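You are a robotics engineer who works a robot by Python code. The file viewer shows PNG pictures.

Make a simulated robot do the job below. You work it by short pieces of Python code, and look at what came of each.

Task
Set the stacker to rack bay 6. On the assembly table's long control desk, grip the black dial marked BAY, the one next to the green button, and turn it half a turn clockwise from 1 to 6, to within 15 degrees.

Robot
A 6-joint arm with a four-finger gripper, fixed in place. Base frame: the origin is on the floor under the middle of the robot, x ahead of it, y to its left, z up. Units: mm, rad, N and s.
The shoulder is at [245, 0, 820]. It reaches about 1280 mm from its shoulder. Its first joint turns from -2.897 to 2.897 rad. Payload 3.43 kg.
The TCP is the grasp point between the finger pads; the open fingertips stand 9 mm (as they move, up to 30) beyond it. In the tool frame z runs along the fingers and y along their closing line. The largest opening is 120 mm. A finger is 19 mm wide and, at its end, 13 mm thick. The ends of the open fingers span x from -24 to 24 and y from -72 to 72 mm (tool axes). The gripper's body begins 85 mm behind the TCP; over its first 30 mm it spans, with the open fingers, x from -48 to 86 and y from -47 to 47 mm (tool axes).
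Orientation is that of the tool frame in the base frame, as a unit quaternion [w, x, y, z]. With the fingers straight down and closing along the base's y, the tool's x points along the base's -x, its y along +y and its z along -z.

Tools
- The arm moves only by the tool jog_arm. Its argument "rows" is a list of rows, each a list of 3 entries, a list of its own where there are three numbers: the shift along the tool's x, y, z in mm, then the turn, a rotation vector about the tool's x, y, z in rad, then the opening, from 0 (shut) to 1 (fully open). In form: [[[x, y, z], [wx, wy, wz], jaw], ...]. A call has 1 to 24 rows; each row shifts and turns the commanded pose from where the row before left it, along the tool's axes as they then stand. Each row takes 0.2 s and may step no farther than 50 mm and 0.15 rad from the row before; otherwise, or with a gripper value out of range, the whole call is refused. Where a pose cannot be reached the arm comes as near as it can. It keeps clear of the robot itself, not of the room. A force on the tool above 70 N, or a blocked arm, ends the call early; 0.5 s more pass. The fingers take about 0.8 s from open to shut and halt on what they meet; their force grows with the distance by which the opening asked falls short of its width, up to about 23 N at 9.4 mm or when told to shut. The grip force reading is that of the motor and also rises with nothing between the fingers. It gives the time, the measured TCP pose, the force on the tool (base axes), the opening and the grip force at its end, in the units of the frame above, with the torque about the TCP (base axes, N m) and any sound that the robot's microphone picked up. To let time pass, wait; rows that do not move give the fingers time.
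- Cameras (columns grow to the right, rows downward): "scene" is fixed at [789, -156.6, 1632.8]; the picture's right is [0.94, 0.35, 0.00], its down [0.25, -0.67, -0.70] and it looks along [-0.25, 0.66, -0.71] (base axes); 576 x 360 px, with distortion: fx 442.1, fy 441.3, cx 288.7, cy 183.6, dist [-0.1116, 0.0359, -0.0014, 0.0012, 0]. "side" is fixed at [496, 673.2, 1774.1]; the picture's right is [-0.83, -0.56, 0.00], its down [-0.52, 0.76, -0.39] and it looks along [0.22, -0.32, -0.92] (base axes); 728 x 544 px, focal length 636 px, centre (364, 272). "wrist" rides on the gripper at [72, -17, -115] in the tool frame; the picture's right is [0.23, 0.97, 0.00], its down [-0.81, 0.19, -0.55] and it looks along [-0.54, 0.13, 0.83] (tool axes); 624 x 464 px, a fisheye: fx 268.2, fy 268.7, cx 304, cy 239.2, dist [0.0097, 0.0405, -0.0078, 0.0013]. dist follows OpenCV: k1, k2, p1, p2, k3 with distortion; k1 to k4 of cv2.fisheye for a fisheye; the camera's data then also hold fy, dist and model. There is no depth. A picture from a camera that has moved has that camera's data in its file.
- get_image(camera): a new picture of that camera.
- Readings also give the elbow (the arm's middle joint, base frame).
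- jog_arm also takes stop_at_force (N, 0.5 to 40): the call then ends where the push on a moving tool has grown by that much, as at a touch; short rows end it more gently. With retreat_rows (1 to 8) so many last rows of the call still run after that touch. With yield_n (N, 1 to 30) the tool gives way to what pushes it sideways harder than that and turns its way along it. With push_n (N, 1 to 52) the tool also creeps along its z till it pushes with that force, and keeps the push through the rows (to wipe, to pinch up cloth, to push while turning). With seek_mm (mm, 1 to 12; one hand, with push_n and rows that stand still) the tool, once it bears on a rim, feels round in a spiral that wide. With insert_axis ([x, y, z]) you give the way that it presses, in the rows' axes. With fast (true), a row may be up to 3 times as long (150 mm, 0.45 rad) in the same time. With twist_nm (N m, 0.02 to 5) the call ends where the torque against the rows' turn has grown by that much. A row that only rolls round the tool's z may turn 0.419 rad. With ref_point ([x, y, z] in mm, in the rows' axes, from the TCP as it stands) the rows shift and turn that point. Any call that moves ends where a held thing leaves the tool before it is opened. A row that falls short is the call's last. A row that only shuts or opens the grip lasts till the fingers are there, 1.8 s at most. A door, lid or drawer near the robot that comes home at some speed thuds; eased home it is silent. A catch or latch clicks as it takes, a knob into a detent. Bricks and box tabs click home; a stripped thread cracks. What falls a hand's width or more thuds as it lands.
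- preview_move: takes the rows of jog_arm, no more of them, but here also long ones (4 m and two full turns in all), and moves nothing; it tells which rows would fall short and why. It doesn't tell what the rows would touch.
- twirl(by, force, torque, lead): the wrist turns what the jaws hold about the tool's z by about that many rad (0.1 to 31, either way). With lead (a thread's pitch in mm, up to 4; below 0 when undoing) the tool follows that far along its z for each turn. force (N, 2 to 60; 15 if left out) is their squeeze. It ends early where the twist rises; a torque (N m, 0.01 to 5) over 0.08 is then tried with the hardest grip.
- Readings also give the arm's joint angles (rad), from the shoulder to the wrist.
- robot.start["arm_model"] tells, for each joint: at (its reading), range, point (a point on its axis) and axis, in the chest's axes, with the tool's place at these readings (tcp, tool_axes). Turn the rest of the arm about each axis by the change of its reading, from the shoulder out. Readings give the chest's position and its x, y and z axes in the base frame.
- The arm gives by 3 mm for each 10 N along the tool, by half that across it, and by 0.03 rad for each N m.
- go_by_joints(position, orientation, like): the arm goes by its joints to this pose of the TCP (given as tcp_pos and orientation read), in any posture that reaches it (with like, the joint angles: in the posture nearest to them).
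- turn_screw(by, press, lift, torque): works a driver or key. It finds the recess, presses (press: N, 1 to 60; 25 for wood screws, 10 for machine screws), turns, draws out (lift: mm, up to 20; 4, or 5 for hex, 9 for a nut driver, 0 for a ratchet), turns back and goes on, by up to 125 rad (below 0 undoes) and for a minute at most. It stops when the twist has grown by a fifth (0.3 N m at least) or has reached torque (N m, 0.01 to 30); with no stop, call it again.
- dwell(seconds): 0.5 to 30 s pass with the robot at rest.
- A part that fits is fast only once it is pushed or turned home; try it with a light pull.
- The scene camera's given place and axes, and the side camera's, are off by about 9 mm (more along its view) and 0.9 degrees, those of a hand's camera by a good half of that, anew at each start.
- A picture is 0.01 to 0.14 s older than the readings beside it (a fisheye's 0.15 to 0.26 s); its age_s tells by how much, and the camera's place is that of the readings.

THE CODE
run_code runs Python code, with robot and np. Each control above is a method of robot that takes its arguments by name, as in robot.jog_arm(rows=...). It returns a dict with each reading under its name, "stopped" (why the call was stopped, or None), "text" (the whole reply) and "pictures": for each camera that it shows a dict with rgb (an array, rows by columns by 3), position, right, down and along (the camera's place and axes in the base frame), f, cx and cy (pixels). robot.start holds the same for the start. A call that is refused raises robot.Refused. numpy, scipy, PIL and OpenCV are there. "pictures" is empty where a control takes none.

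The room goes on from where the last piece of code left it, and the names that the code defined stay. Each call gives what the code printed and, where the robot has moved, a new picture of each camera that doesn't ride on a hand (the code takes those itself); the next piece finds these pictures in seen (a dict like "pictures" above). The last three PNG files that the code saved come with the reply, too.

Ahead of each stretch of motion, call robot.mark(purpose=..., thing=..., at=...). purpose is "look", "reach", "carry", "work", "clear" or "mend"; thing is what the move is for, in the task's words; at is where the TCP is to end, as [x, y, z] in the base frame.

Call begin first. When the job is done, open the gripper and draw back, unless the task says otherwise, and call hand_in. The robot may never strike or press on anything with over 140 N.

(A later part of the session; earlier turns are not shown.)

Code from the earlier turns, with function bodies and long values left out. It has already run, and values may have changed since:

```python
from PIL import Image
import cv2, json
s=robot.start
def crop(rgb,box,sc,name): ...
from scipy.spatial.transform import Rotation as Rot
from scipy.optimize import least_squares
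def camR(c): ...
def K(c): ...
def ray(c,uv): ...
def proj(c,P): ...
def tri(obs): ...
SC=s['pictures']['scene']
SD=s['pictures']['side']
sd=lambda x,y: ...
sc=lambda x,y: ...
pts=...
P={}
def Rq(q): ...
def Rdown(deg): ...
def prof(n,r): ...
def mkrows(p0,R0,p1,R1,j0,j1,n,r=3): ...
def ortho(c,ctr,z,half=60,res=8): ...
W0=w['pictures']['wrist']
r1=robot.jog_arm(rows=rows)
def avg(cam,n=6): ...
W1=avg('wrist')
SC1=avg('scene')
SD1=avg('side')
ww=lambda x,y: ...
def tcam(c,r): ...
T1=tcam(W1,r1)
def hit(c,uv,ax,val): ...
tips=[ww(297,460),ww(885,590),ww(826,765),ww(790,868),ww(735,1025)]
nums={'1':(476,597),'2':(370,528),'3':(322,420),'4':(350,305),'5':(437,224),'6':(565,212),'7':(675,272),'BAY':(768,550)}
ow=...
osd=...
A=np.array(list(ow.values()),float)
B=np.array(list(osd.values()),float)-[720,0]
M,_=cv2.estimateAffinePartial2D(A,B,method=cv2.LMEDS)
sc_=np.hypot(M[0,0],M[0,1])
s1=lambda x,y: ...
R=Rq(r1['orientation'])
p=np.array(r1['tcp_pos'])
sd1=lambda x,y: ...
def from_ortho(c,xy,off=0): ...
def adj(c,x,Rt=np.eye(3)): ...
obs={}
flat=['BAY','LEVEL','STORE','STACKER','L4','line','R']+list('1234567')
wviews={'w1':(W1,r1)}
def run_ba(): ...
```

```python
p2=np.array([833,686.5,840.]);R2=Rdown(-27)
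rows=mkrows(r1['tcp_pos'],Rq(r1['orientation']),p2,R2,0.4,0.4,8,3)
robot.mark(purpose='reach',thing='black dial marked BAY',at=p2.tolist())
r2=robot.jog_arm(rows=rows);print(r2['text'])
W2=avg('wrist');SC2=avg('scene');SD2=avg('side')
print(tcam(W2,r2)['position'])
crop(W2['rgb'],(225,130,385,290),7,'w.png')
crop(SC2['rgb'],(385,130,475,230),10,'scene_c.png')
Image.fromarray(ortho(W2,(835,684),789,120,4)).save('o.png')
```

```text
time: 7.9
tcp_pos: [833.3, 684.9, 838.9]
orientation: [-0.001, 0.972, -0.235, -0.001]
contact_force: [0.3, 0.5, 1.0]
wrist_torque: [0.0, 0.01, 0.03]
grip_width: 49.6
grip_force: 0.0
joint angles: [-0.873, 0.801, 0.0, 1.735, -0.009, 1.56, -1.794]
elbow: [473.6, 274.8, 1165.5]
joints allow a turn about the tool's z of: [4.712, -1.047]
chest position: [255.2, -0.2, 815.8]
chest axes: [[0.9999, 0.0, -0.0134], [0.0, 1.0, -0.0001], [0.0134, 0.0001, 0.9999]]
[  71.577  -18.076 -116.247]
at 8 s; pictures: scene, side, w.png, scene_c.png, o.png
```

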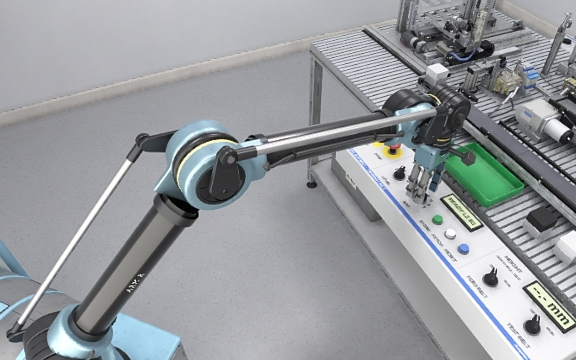

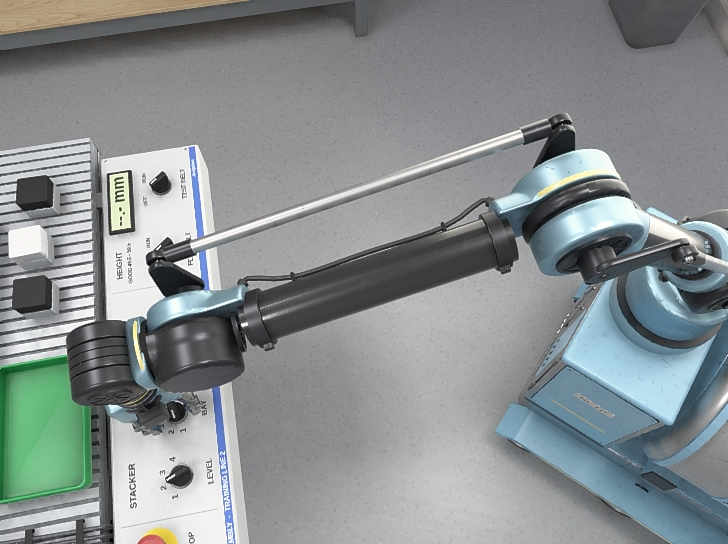

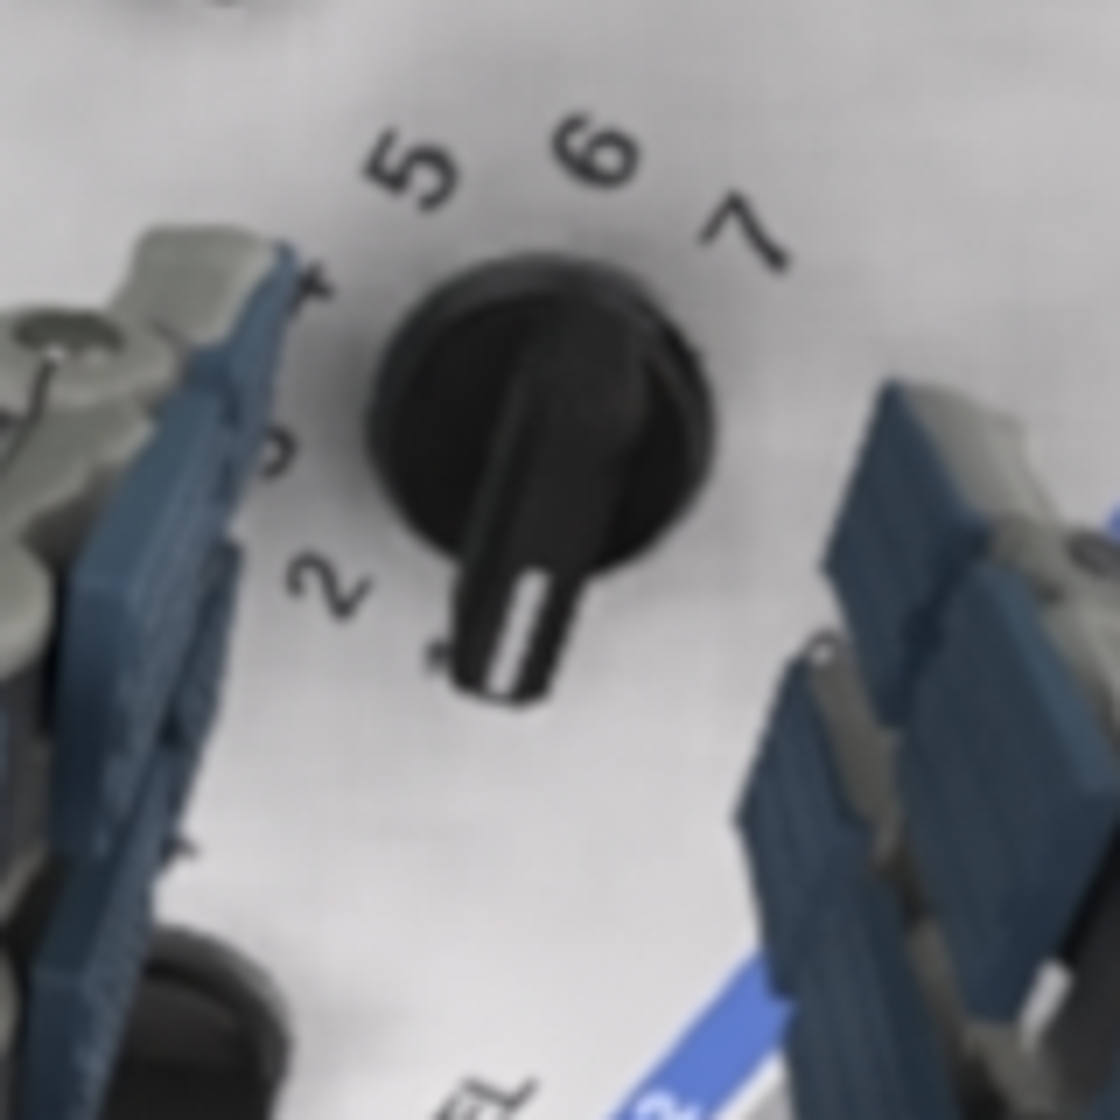

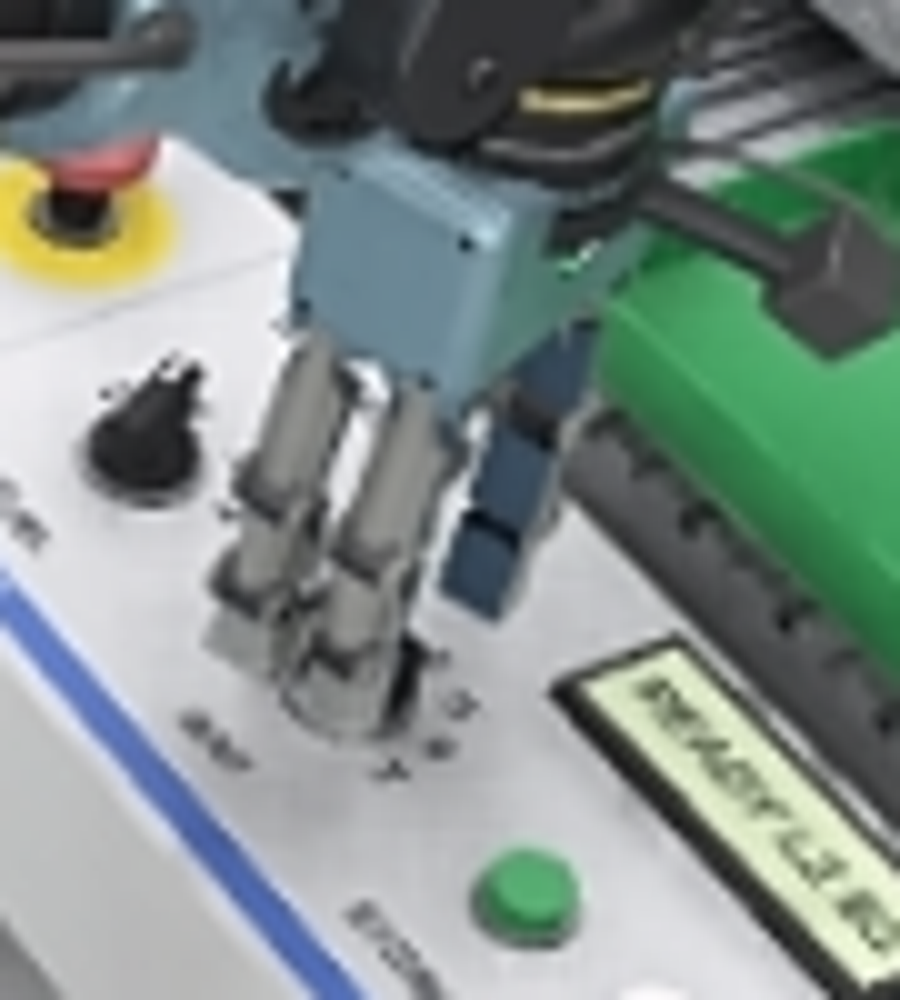

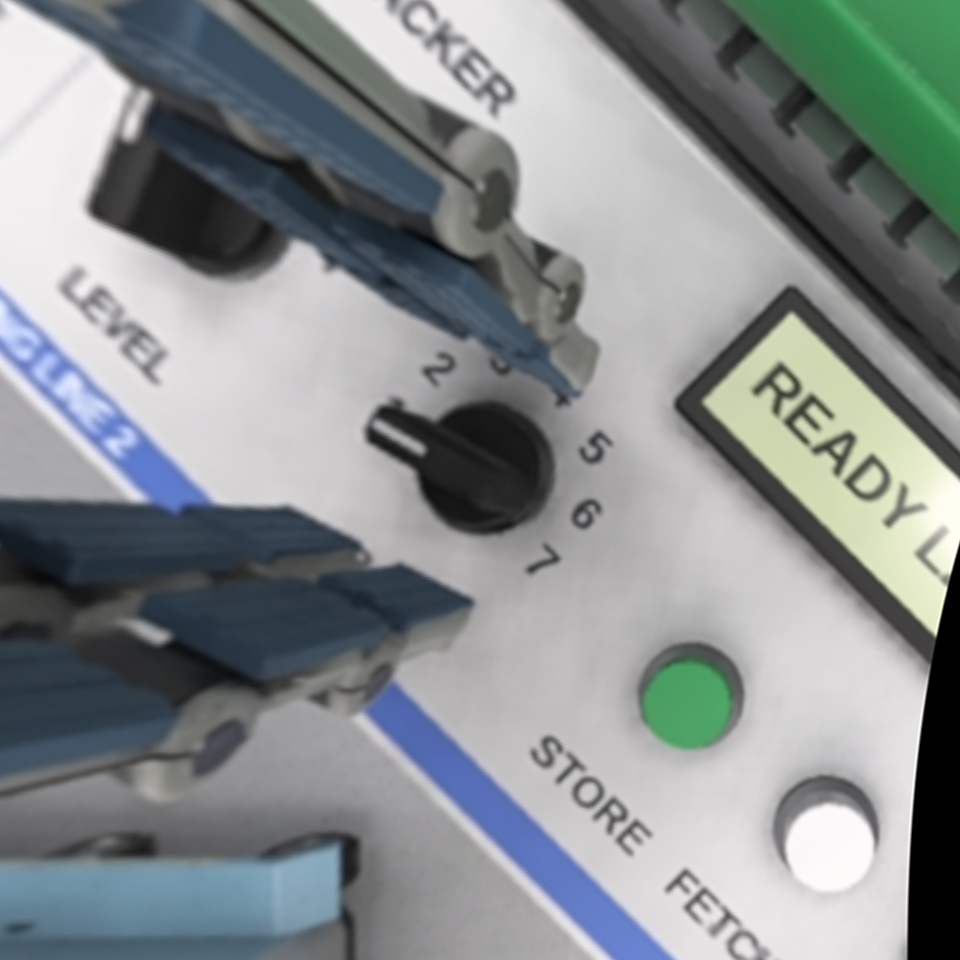

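```python
w2=lambda x,y:(225+x/7-.5,130+y/7-.5)
fo2=lambda x,y:tuple(proj(W2,[835+x/4-120,684-(y/4-120),789])[0])
for k,v in {'2':(329,587),'5':(415,172),'6':(596,152),'7':(752,236),'mark':(519,635)}.items(): obs[k]['w2']=w2(*v)
for k,v in {'LEVEL':(114,326),'STORE':(591,797),'green':(687,704),'white':(829,847),'R':(499,100)}.items(): obs[k]['w2']=fo2(*v)
obs['m0']={'w1':ww(520,480),'w2':w2(540,570)};obs['m1']={'w1':ww(499,570),'w2':w2(498,696)}
obs['lcd1']={'w1':from_ortho(W1,(522,299)),'w2':fo2(700,402)};obs['lcd2']={'w1':from_ortho(W1,(589,231)),'w2':fo2(791,309)}
wviews['w2']=(W2,r2)
xb,X,dial=run_ba()
R=Rq(r2['orientation']);p=np.array(r2['tcp_pos'])
for k in('m0','m1','mark'):print(k,X[k],R.T@(X[k]-p))
C2=adj(W2,xb[12:18],R);C1=adj(W1,xb[12:18],Rq(r1['orientation']))
zd=xb[21]
print('centre in tool',R.T@(np.r_[dial[:2],zd]-p))
def gam(a): return (255*np.clip((a/255.)/.45,0,1)**.7).astype(np.uint8)
ims=[]
for c in (C1,C2):
    row=[]
    for z in (zd+2,zd+9,X['mark'][2]):
        im=gam(ortho(c,dial[:2],z,25,9)).copy()
        for rr in(15,17.5): cv2.circle(im,(225,225),int(rr*9),(255,0,0),1)
        cv2.drawMarker(im,(225,225),(255,0,0));row.append(im)
    ims.append(np.hstack(row))
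Image.fromarray(np.vstack(ims)).save('o.png')
crop(gam(W2['rgb']),(265,155,345,245),12,'w.png')
```

```text
cost 56.77607785938348 88
[[ -6.018   4.273  10.482  -0.003   0.005  -0.001]
 [  1.003 -16.456   9.712  -0.008   0.004  -0.001]
 [ -0.409   0.053  -3.657  -0.01    0.026   0.001]] [ 34.185  23.312  25.419 777.896] [2.265 0.464 0.403 2.556]
dial [834.003 684.926  29.819 150.485  35.097] 0.9545334342574279 mark [826.86  688.877 808.672] green [888.916 623.377 788.868] [925.297 586.524 789.965]
m0 [830.497 686.153 803.619] [-2.98   0.217 35.288]
m1 [819.461 692.652 805.506] [-15.772  -0.524  33.433]
mark [826.86  688.877 808.672] [-7.473 -0.552 30.247]
centre in tool [ 0.76  -0.254 61.003]
at 8 s; pictures: o.png, w.png
```

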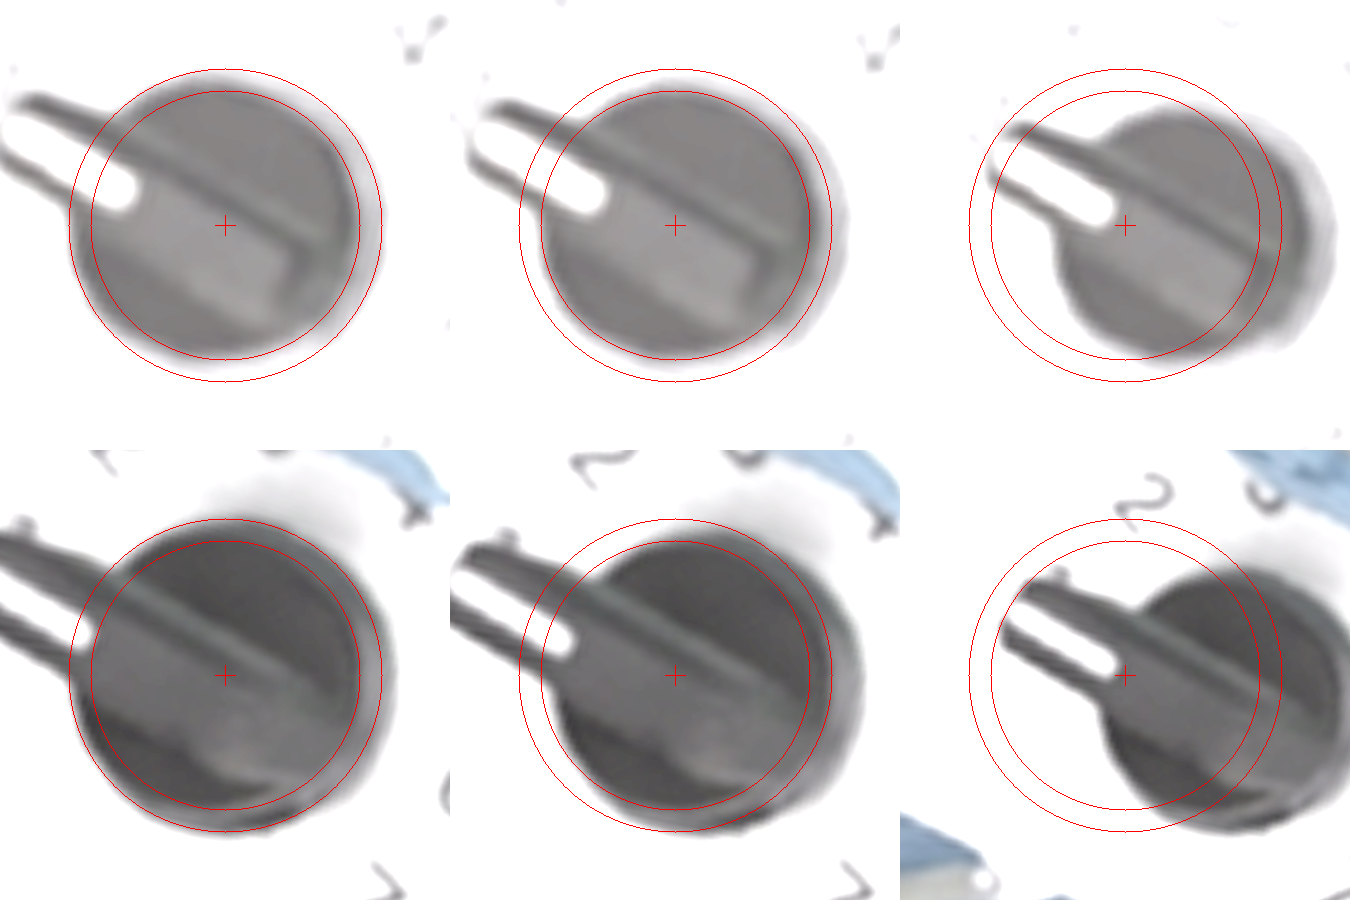

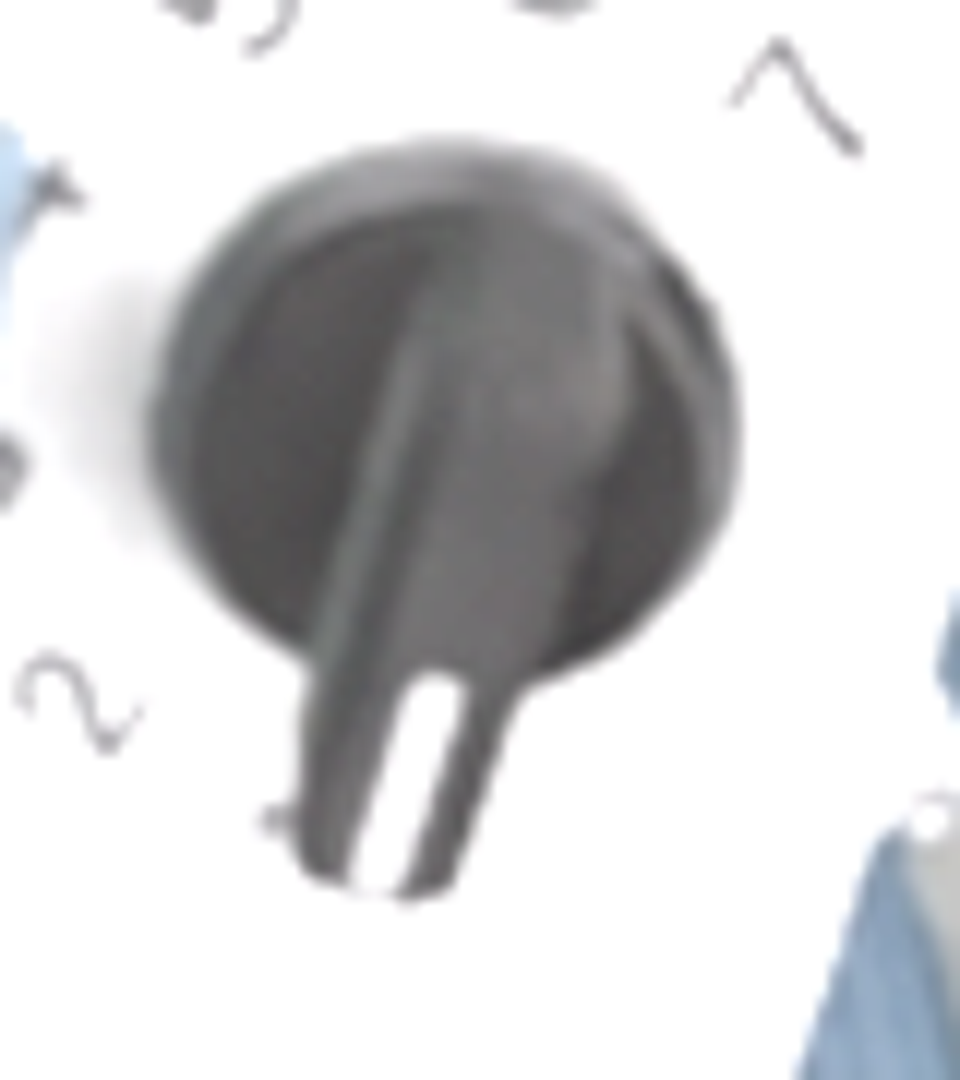

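```python
crop(SD2['rgb'],(120,370,220,450),11,'side_c.png')
crop(SC2['rgb'],(395,170,450,215),18,'scene_c.png')
s2=lambda x,y:(385+x/10-.5,130+y/10-.5)
Fobs=[('w1','w1',(1,-1,0,0),tips[0],1.2),('w1','w1',(1,1,0,0),tips[1],1.2),('w1','w1',(-1,1,0,0),tips[4],1.2),
 ('w2','w2',(1,-1,0,0),w2(298,250),1.2),('w2','w2',(1,1,0,0),w2(886,378),1.2),('w2','w2',(-1,1,0,0),w2(735,822),1.2),
 ('w1','sd',(-1,-1,0,0),sd1(443,615),.8),('w1','sd',(-1,1,0,0),sd1(805,432),1.2),('w1','sc',(1,-1,0,0),s1(565,580),.6),('w1','sc',(.23,-1,0,0),s1(500,540),.6),
 ('w1','sc',(1,1,11,-1),s1(435,695),1),('w1','sc',(-1,1,11,-1),s1(272,595),1),
 ('w2','sc',(1,-1,0,0),s2(499,622),.6),('w2','sc',(.23,-1,0,0),s2(440,587),.6),('w2','sc',(-1,1,11,-1),s2(203,643),1)]
def run_ba2():
    names=list(obs);nv=len(wviews);o=22+6*nv
    def cams(x):
        cs={'sd':adj(SD,x[0:6]),'sc':adj(SC,x[6:12])};ps={}
        for i,(k,(c,r)) in enumerate(wviews.items()):
            e=x[22+6*i:28+6*i];R=Rq(r['orientation'])@Rot.from_rotvec(e[3:]).as_matrix();p=np.array(r['tcp_pos'])+e[:3];ps[k]=(p,R)
            t=adj(Tm,x[12:18]);d=dict(c);d['position']=p+R@t['position']
            for a in('right','down','along'):d[a]=R@t[a]
            cs[k]=d
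        return cs,ps
    def res(x,v=False):
        cs,ps=cams(x);zt,hx,hy,zd=x[18:22];out=[]
        sg=np.r_[[6,6,7],[.009]*3,[6,7,7],[.009]*3,[3,3,3.5],[.005]*3]
        out+=list(x[:18]/sg);out+=[(zt-27.5)/2,(hx-23.5)/1,(hy-24.8)/.7]
        out+=list(x[22:o]/np.tile([.6]*3+[.003]*3,nv))
        for i,n in enumerate(names):
            X=x[o+3*i:o+3+3*i]
            for k,uv in obs[n].items():
                e=(proj(cs[k],X)[0]-uv)/.5;out+=list(e)
                if v and np.abs(e).max()>1.8:print(n,k,e)
            if n in flat: out.append((X[2]-zd)/.3)
        for pk,k,(a,b,c_,d_),uv,sg_ in Fobs:
            p,R=ps[pk];e=(proj(cs[k],p+R@[a*hx,b*hy+c_,zt+d_])[0]-uv)/sg_;out+=list(e)
            if v and np.abs(e).max()>1.5:print(pk,k,a,b,e)
        return np.array(out)
    x0=np.r_[np.zeros(18),27,23.5,24.8,788,np.zeros(6*nv),np.concatenate([X[n] for n in names])]
    f=least_squares(res,x0,x_scale='jac');x=f.x;res(x,True)
    cov=np.sqrt(np.diag(np.linalg.inv(f.jac.T@f.jac)))
    print('cost',f.cost,len(f.fun)-len(x));print(x[:18].reshape(3,6),x[18:22],cov[18:22],x[22:o].reshape(-1,6))
    XX={n:x[o+3*i:o+3+3*i] for i,n in enumerate(names)}
    N=np.array([XX[k][:2] for k in '1234567'])
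    g=least_squares(lambda v:(N-(v[:2]+v[2]*np.c_[np.cos(np.radians(v[3]-36*np.arange(7))),np.sin(np.radians(v[3]-36*np.arange(7)))])).ravel(),[835,684,29,153])
    print('dial',g.x,np.abs(g.fun).max(),'mark',XX['mark'],XX['m0'],XX['m1'],'green',XX['green'],XX['white'])
    return x,XX,g.x,cams(x)
Tm=dict(T1);Tm['position']=np.mean([tcam(W0,s)['position'],T1['position'],tcam(W2,r2)['position'],[72,-17,-115]],0)
xb,X,dial,(cs,ps)=run_ba2();zd=xb[21]
p,R=ps['w2'];print('centre in tool',R.T@(np.r_[dial[:2],zd]-p),R.T@(X['mark']-p))
ims=[]
for c in (cs['w2'],cs['sc'],cs['sd']):
    row=[]
    for z in (zd+2,zd+8,zd+28):
        im=gam(ortho(c,dial[:2],z,25,8)).copy()
        for rr in(15,17.5): cv2.circle(im,(200,200),int(rr*8),(255,0,0),1)
        cv2.drawMarker(im,(200,200),(255,0,0));row.append(im)
    ims.append(np.hstack(row))
Image.fromarray(np.vstack(ims)).save('o.png')
```

```text
w1 sc 0.23 -1 [1.721 0.371]
cost 28.098774074868277 100
[[-2.037  1.353  2.067  0.001  0.005 -0.002]
 [ 2.537 -8.754  3.079 -0.004  0.007 -0.003]
 [ 1.987  1.459 -4.722 -0.002  0.007  0.   ]] [ 29.558  23.449  25.341 784.263] [1.752 0.338 0.312 2.121] [[ 0.52  -0.674 -1.49  -0.     0.004 -0.   ]
 [-0.525  0.725  1.452  0.    -0.001  0.   ]]
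dial [834.364 685.808  29.001 153.163] 1.1568288049014654 mark [826.944 688.853 814.146] [831.329 685.955 811.029] [820.697 692.267 813.212] green [887.697 624.771 794.41 ] [923.134 588.7   794.606]
centre in tool [ 1.542 -0.804 56.085] [-6.563 -0.165 26.231]
at 8 s; pictures: side_c.png, scene_c.png, o.png
```

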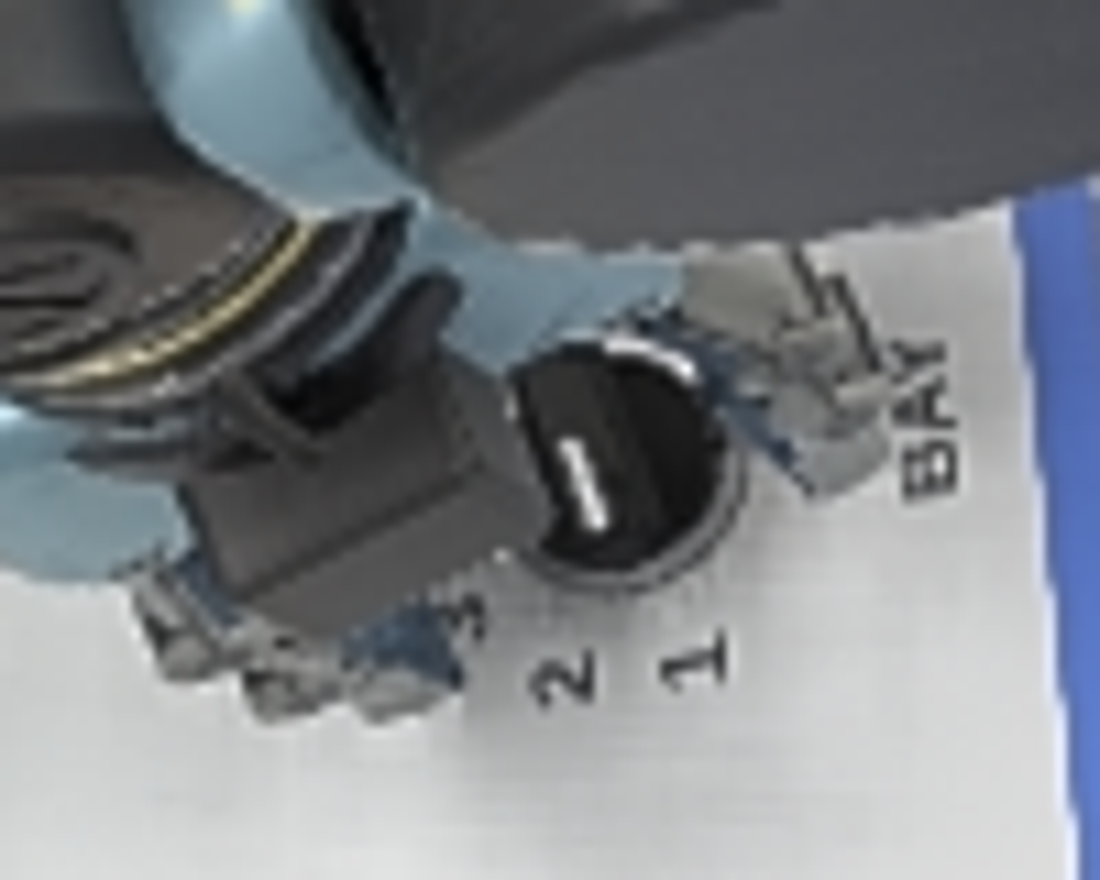

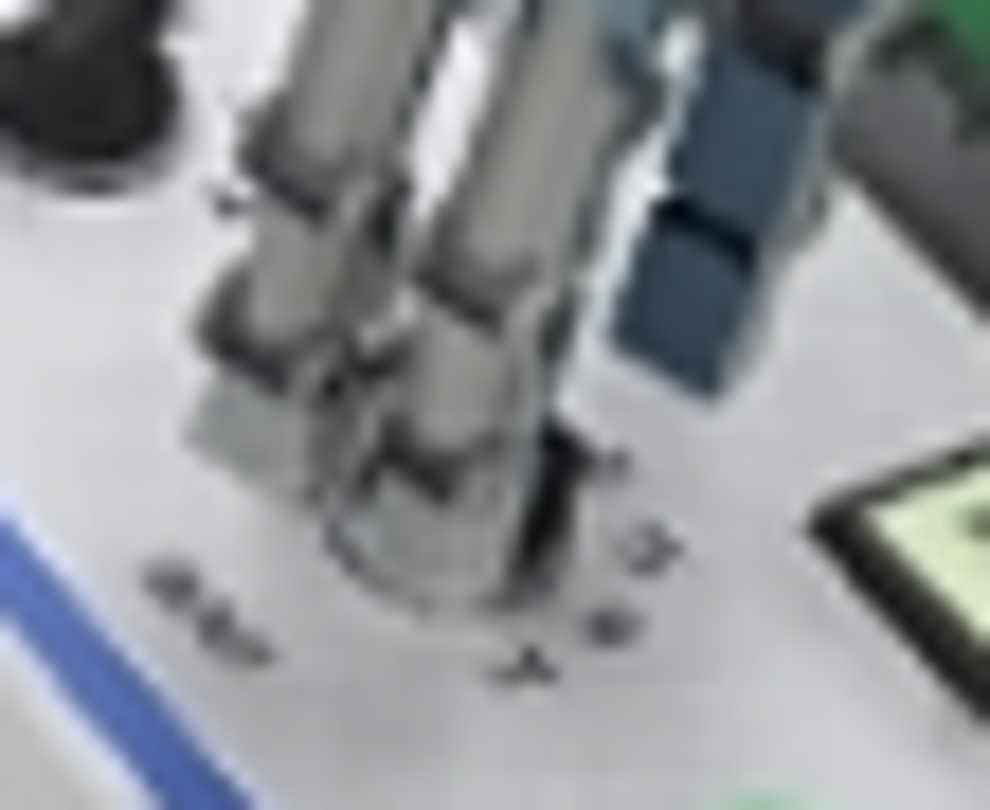

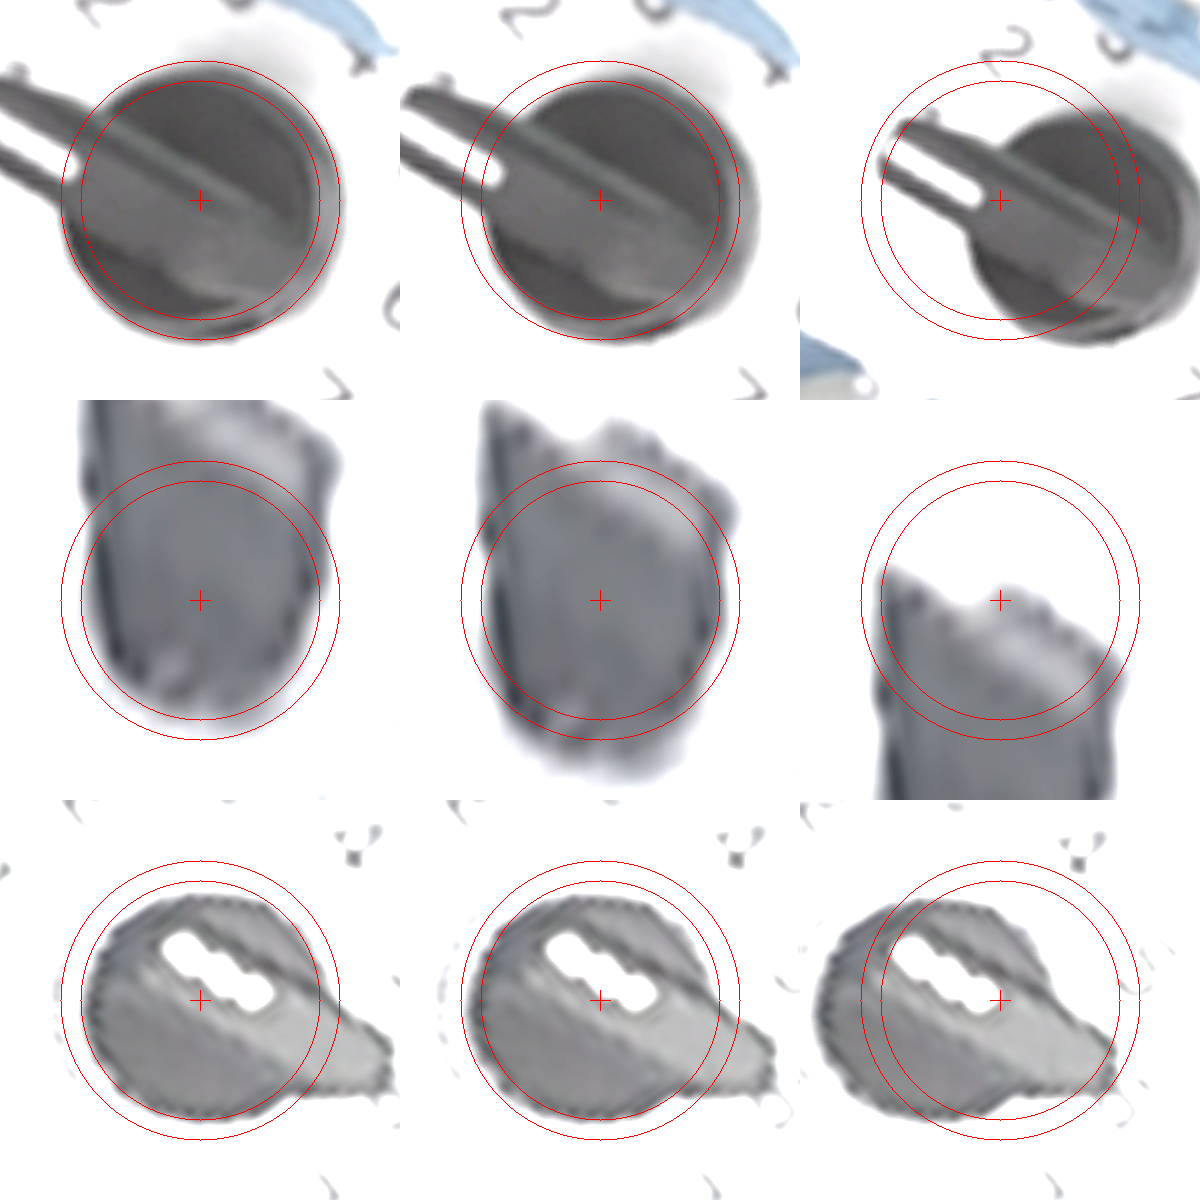

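```python
d=np.array([1.3,-0.2,13.]);fr=[.2,.35,.3,.15];jw=[.37,.33,.28,.22]
rows=[[(d*f).tolist(),[0,0,0.03*f],j] for f,j in zip(fr,jw)]+[[[0,0,0],[0,0,0],0.0]]
p3=np.array(r2['tcp_pos'])+Rq(r2['orientation'])@d
robot.mark(purpose='reach',thing='black dial marked BAY',at=p3.tolist())
r3=robot.jog_arm(rows=rows);print(r3['text'])
W3=avg('wrist',4);SD3=avg('side',3)
crop(W3['rgb'],(185,10,425,290),4,'w.png')
crop(SD3['rgb'],(120,370,220,450),9,'side_c.png')
```

```text
time: 9.4
tcp_pos: [834.9, 685.1, 826.4]
orientation: [0.0, 0.967, -0.255, 0.0]
contact_force: [-3.5, -3.9, -0.2]
wrist_torque: [-0.11, 0.05, -0.44]
grip_width: 10.5
grip_force: 22.3
joint angles: [-0.873, 0.808, 0.0, 1.759, -0.009, 1.56, -1.754]
elbow: [476.9, 278.1, 1162.9]
joints allow a turn about the tool's z of: [4.712, -1.222]
chest position: [255.1, -0.3, 815.8]
chest axes: [[0.9999, 0.0, -0.0133], [0.0, 1.0, 0.0], [0.0133, 0.0, 0.9999]]
at 9 s; pictures: scene, side, w.png, side_c.png
```

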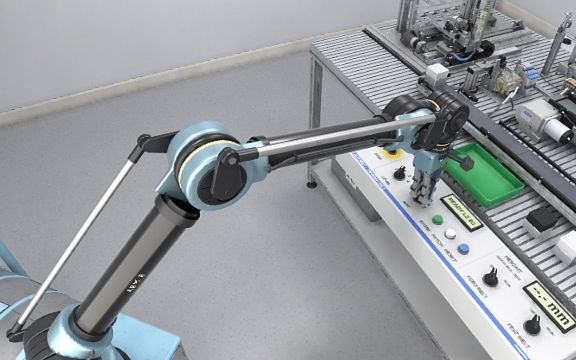

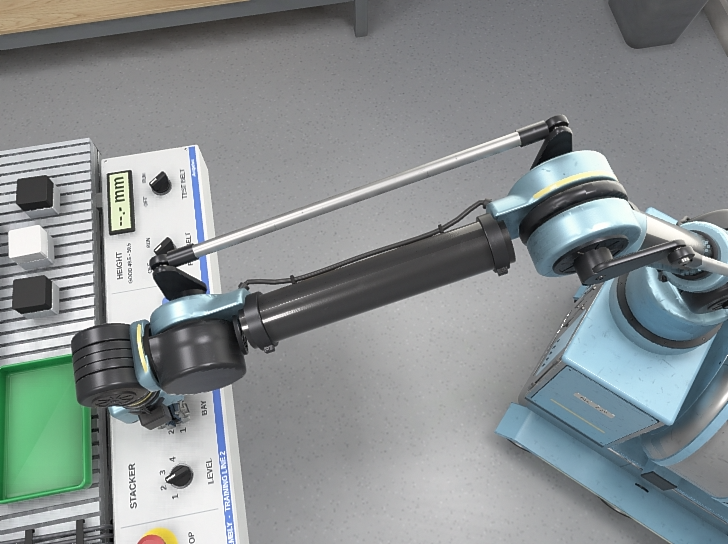

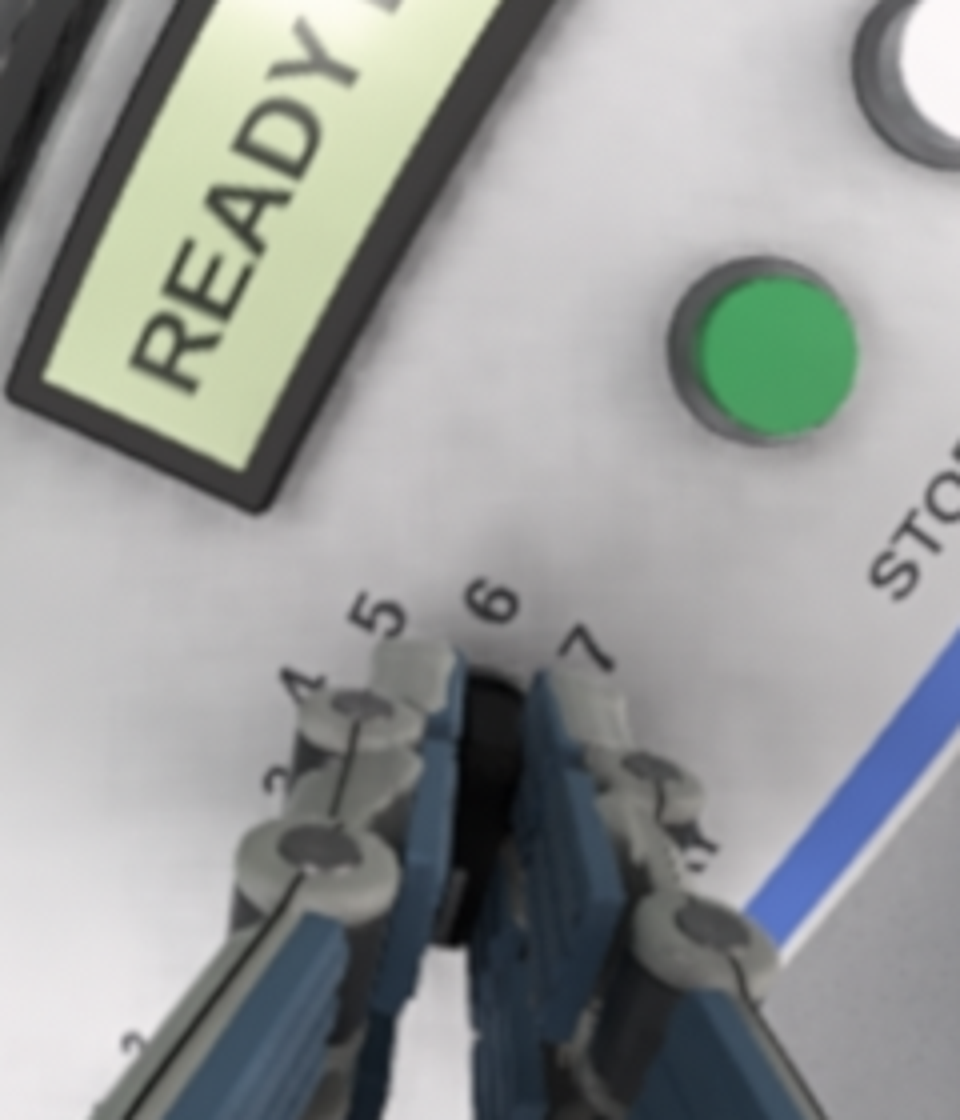

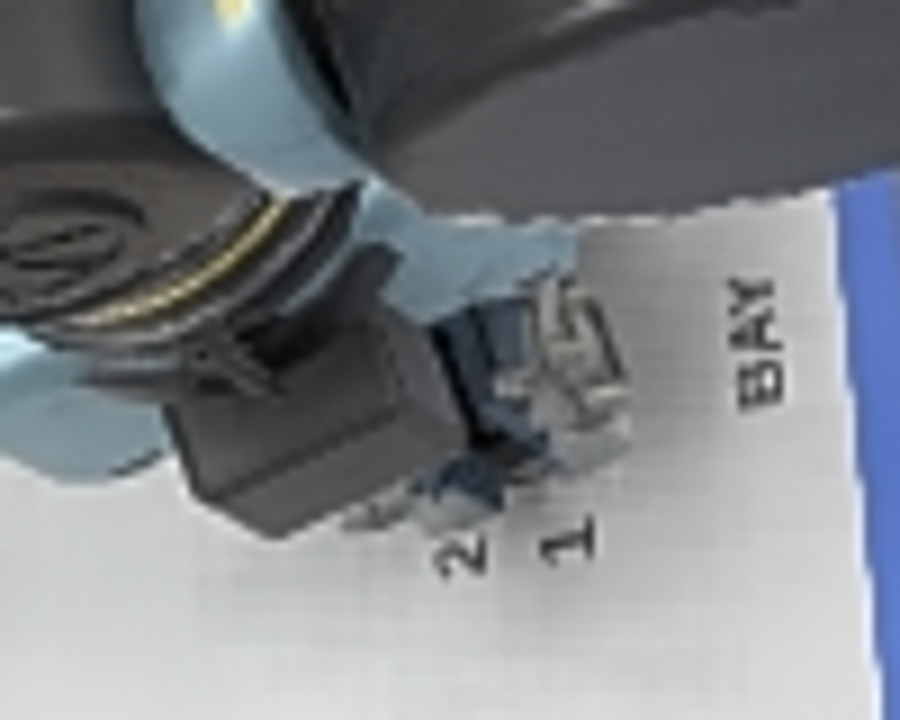

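```python
t=np.diff(np.r_[0,prof(18,3)])*(np.pi+0.01)
rows=[[[0,0.35 if i<2 else 0,0],[0,0,float(a)],0.0] for i,a in enumerate(t)]
print(t, robot.preview_move(rows=rows)['text'])
robot.mark(purpose='work',thing='black dial marked BAY',at=list(r3['tcp_pos']))
r4=robot.jog_arm(rows=rows,twist_nm=1.5);print(r4['text'])
W4=avg('wrist',4);SD4=avg('side',3);SC4=avg('scene',4)
crop(W4['rgb'],(0,0,624,464),2,'w.png')
crop(SD4['rgb'],(100,320,230,460),7,'side_c.png')
Image.fromarray(ortho(SC4,(920,670),805,110,4)).rotate(45).save('o.png')
```

```text
[0.035 0.105 0.175 0.21  0.21  0.21  0.21  0.21  0.21  0.21  0.21  0.21
 0.21  0.21  0.21  0.175 0.105 0.035] every row is in reach
time: 13.3
tcp_pos: [834.5, 685.3, 826.4]
orientation: [0.0, 0.254, 0.967, 0.001]
contact_force: [-4.0, -0.1, -0.7]
wrist_torque: [-0.03, -0.05, 0.05]
grip_width: 9.7
grip_force: 22.8
joint angles: [-0.873, 0.806, 0.0, 1.759, -0.009, 1.56, 1.384]
elbow: [478.4, 278.8, 1163.0]
joints allow a turn about the tool's z of: [1.571, -4.363]
chest position: [255.1, -0.2, 815.8]
chest axes: [[0.9999, 0.0, -0.0134], [0.0, 1.0, -0.0001], [0.0134, 0.0001, 0.9999]]
heard: click, click, click, click
at 13 s; pictures: scene, side, w.png, side_c.png, o.png
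```

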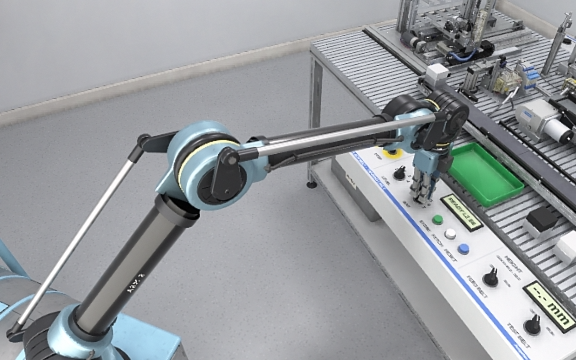

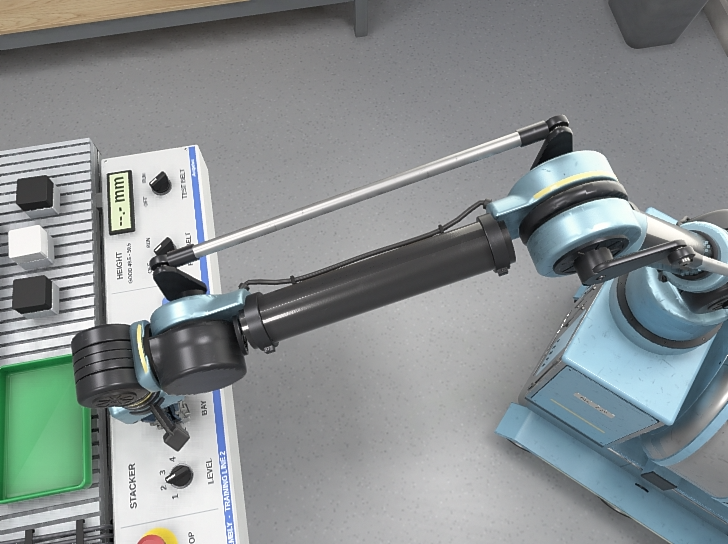

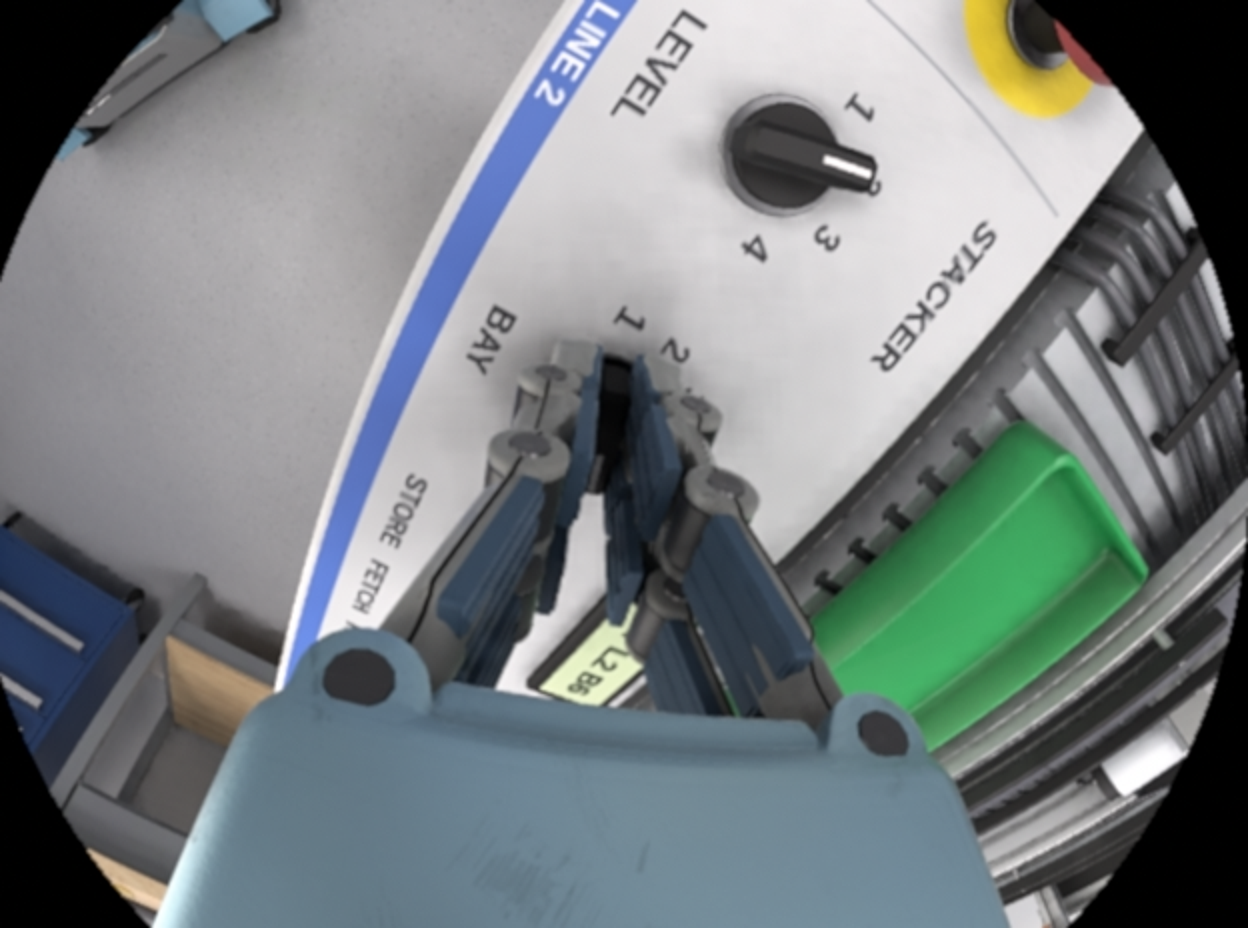

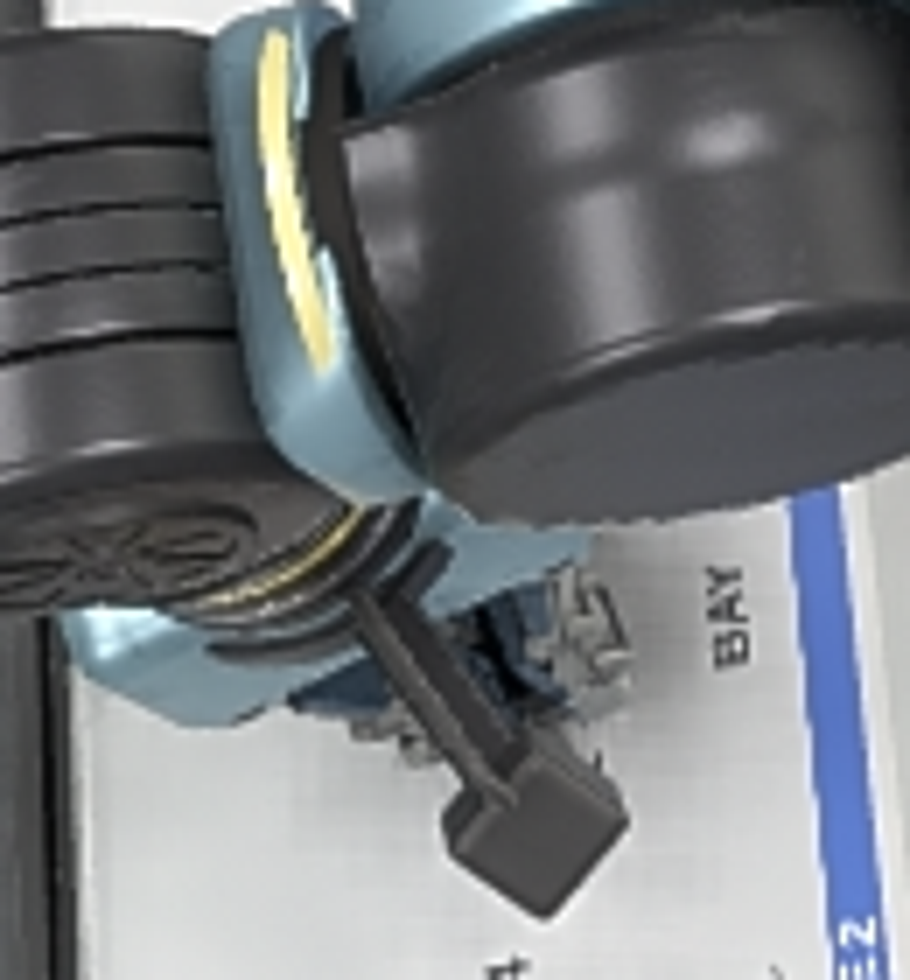

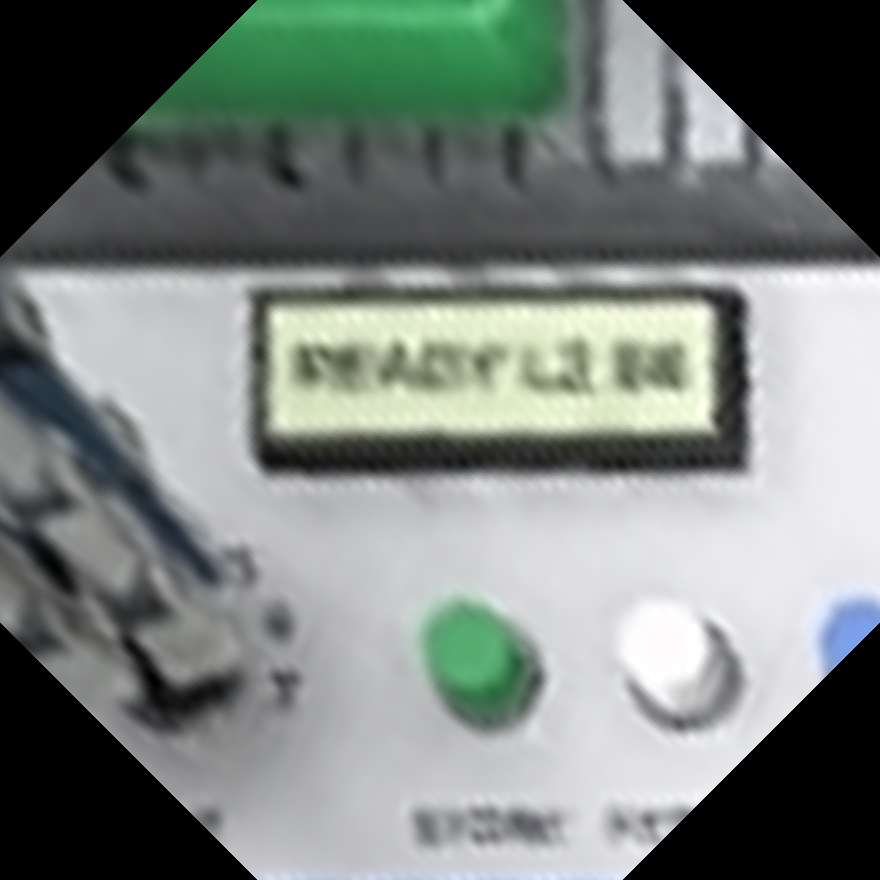

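```python
p4=np.array(r4['tcp_pos']);R4=Rq(r4['orientation']);p5=p4+[0,0,160]
rows=[[[0,0,0],[0,0,0],0.33]]+mkrows(p4,R4,p5,R4,0.33,1.0,8,3)
for r in rows: r[2]=min(1.0,r[2])
robot.mark(purpose='clear',thing='black dial marked BAY',at=p5.tolist())
r5=robot.jog_arm(rows=rows);print(r5['text'])
W5=avg('wrist',5)
crop(W5['rgb'],(0,0,624,464),2,'w.png')
C5=adj(W5,xb[12:18],Rq(r5['orientation']))
def ang(c):
    im=ortho(c,dial[:2],zd+28,20,10).mean(2)
    n,lab,st,ce=cv2.connectedComponentsWithStats((im>150).astype(np.uint8));out=[]
    for i in range(1,n):
        if 500<st[i,4]<6000 and np.hypot(*(ce[i]-200))<130:
            y,x=np.nonzero(lab==i);q=np.c_[x,-y].astype(float);v=np.linalg.svd(q-q.mean(0),full_matrices=False)[2][0]
            if v@(q.mean(0)-[200,-200])<0:v=-v
            out.append(np.degrees(np.arctan2(v[1],v[0])))
    return out
print('pointer before',ang(cs['w1']),'after',ang(C5))
Image.fromarray(np.hstack([ortho(cs['w1'],dial[:2],zd,55,6),ortho(C5,dial[:2],zd,55,6)])).save('o.png')
```

```text
time: 15.8
tcp_pos: [834.6, 685.2, 986.5]
orientation: [0.001, 0.255, 0.967, 0.001]
contact_force: [1.1, 0.3, 0.0]
wrist_torque: [-0.02, 0.02, -0.01]
grip_width: 119.8
grip_force: 0.1
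joint angles: [-0.874, 0.799, 0.0, 1.4, -0.01, 1.56, 1.389]
elbow: [472.9, 273.9, 1168.6]
joints allow a turn about the tool's z of: [1.571, -4.363]
chest position: [255.1, -0.2, 815.8]
chest axes: [[0.9999, 0.0, -0.0134], [0.0, 1.0, -0.0001], [0.0134, 0.0001, 0.9999]]
pointer before [np.float64(150.11715508005832)] after [np.float64(-25.713060766959792)]
at 16 s; pictures: scene, side, w.png, o.png
```

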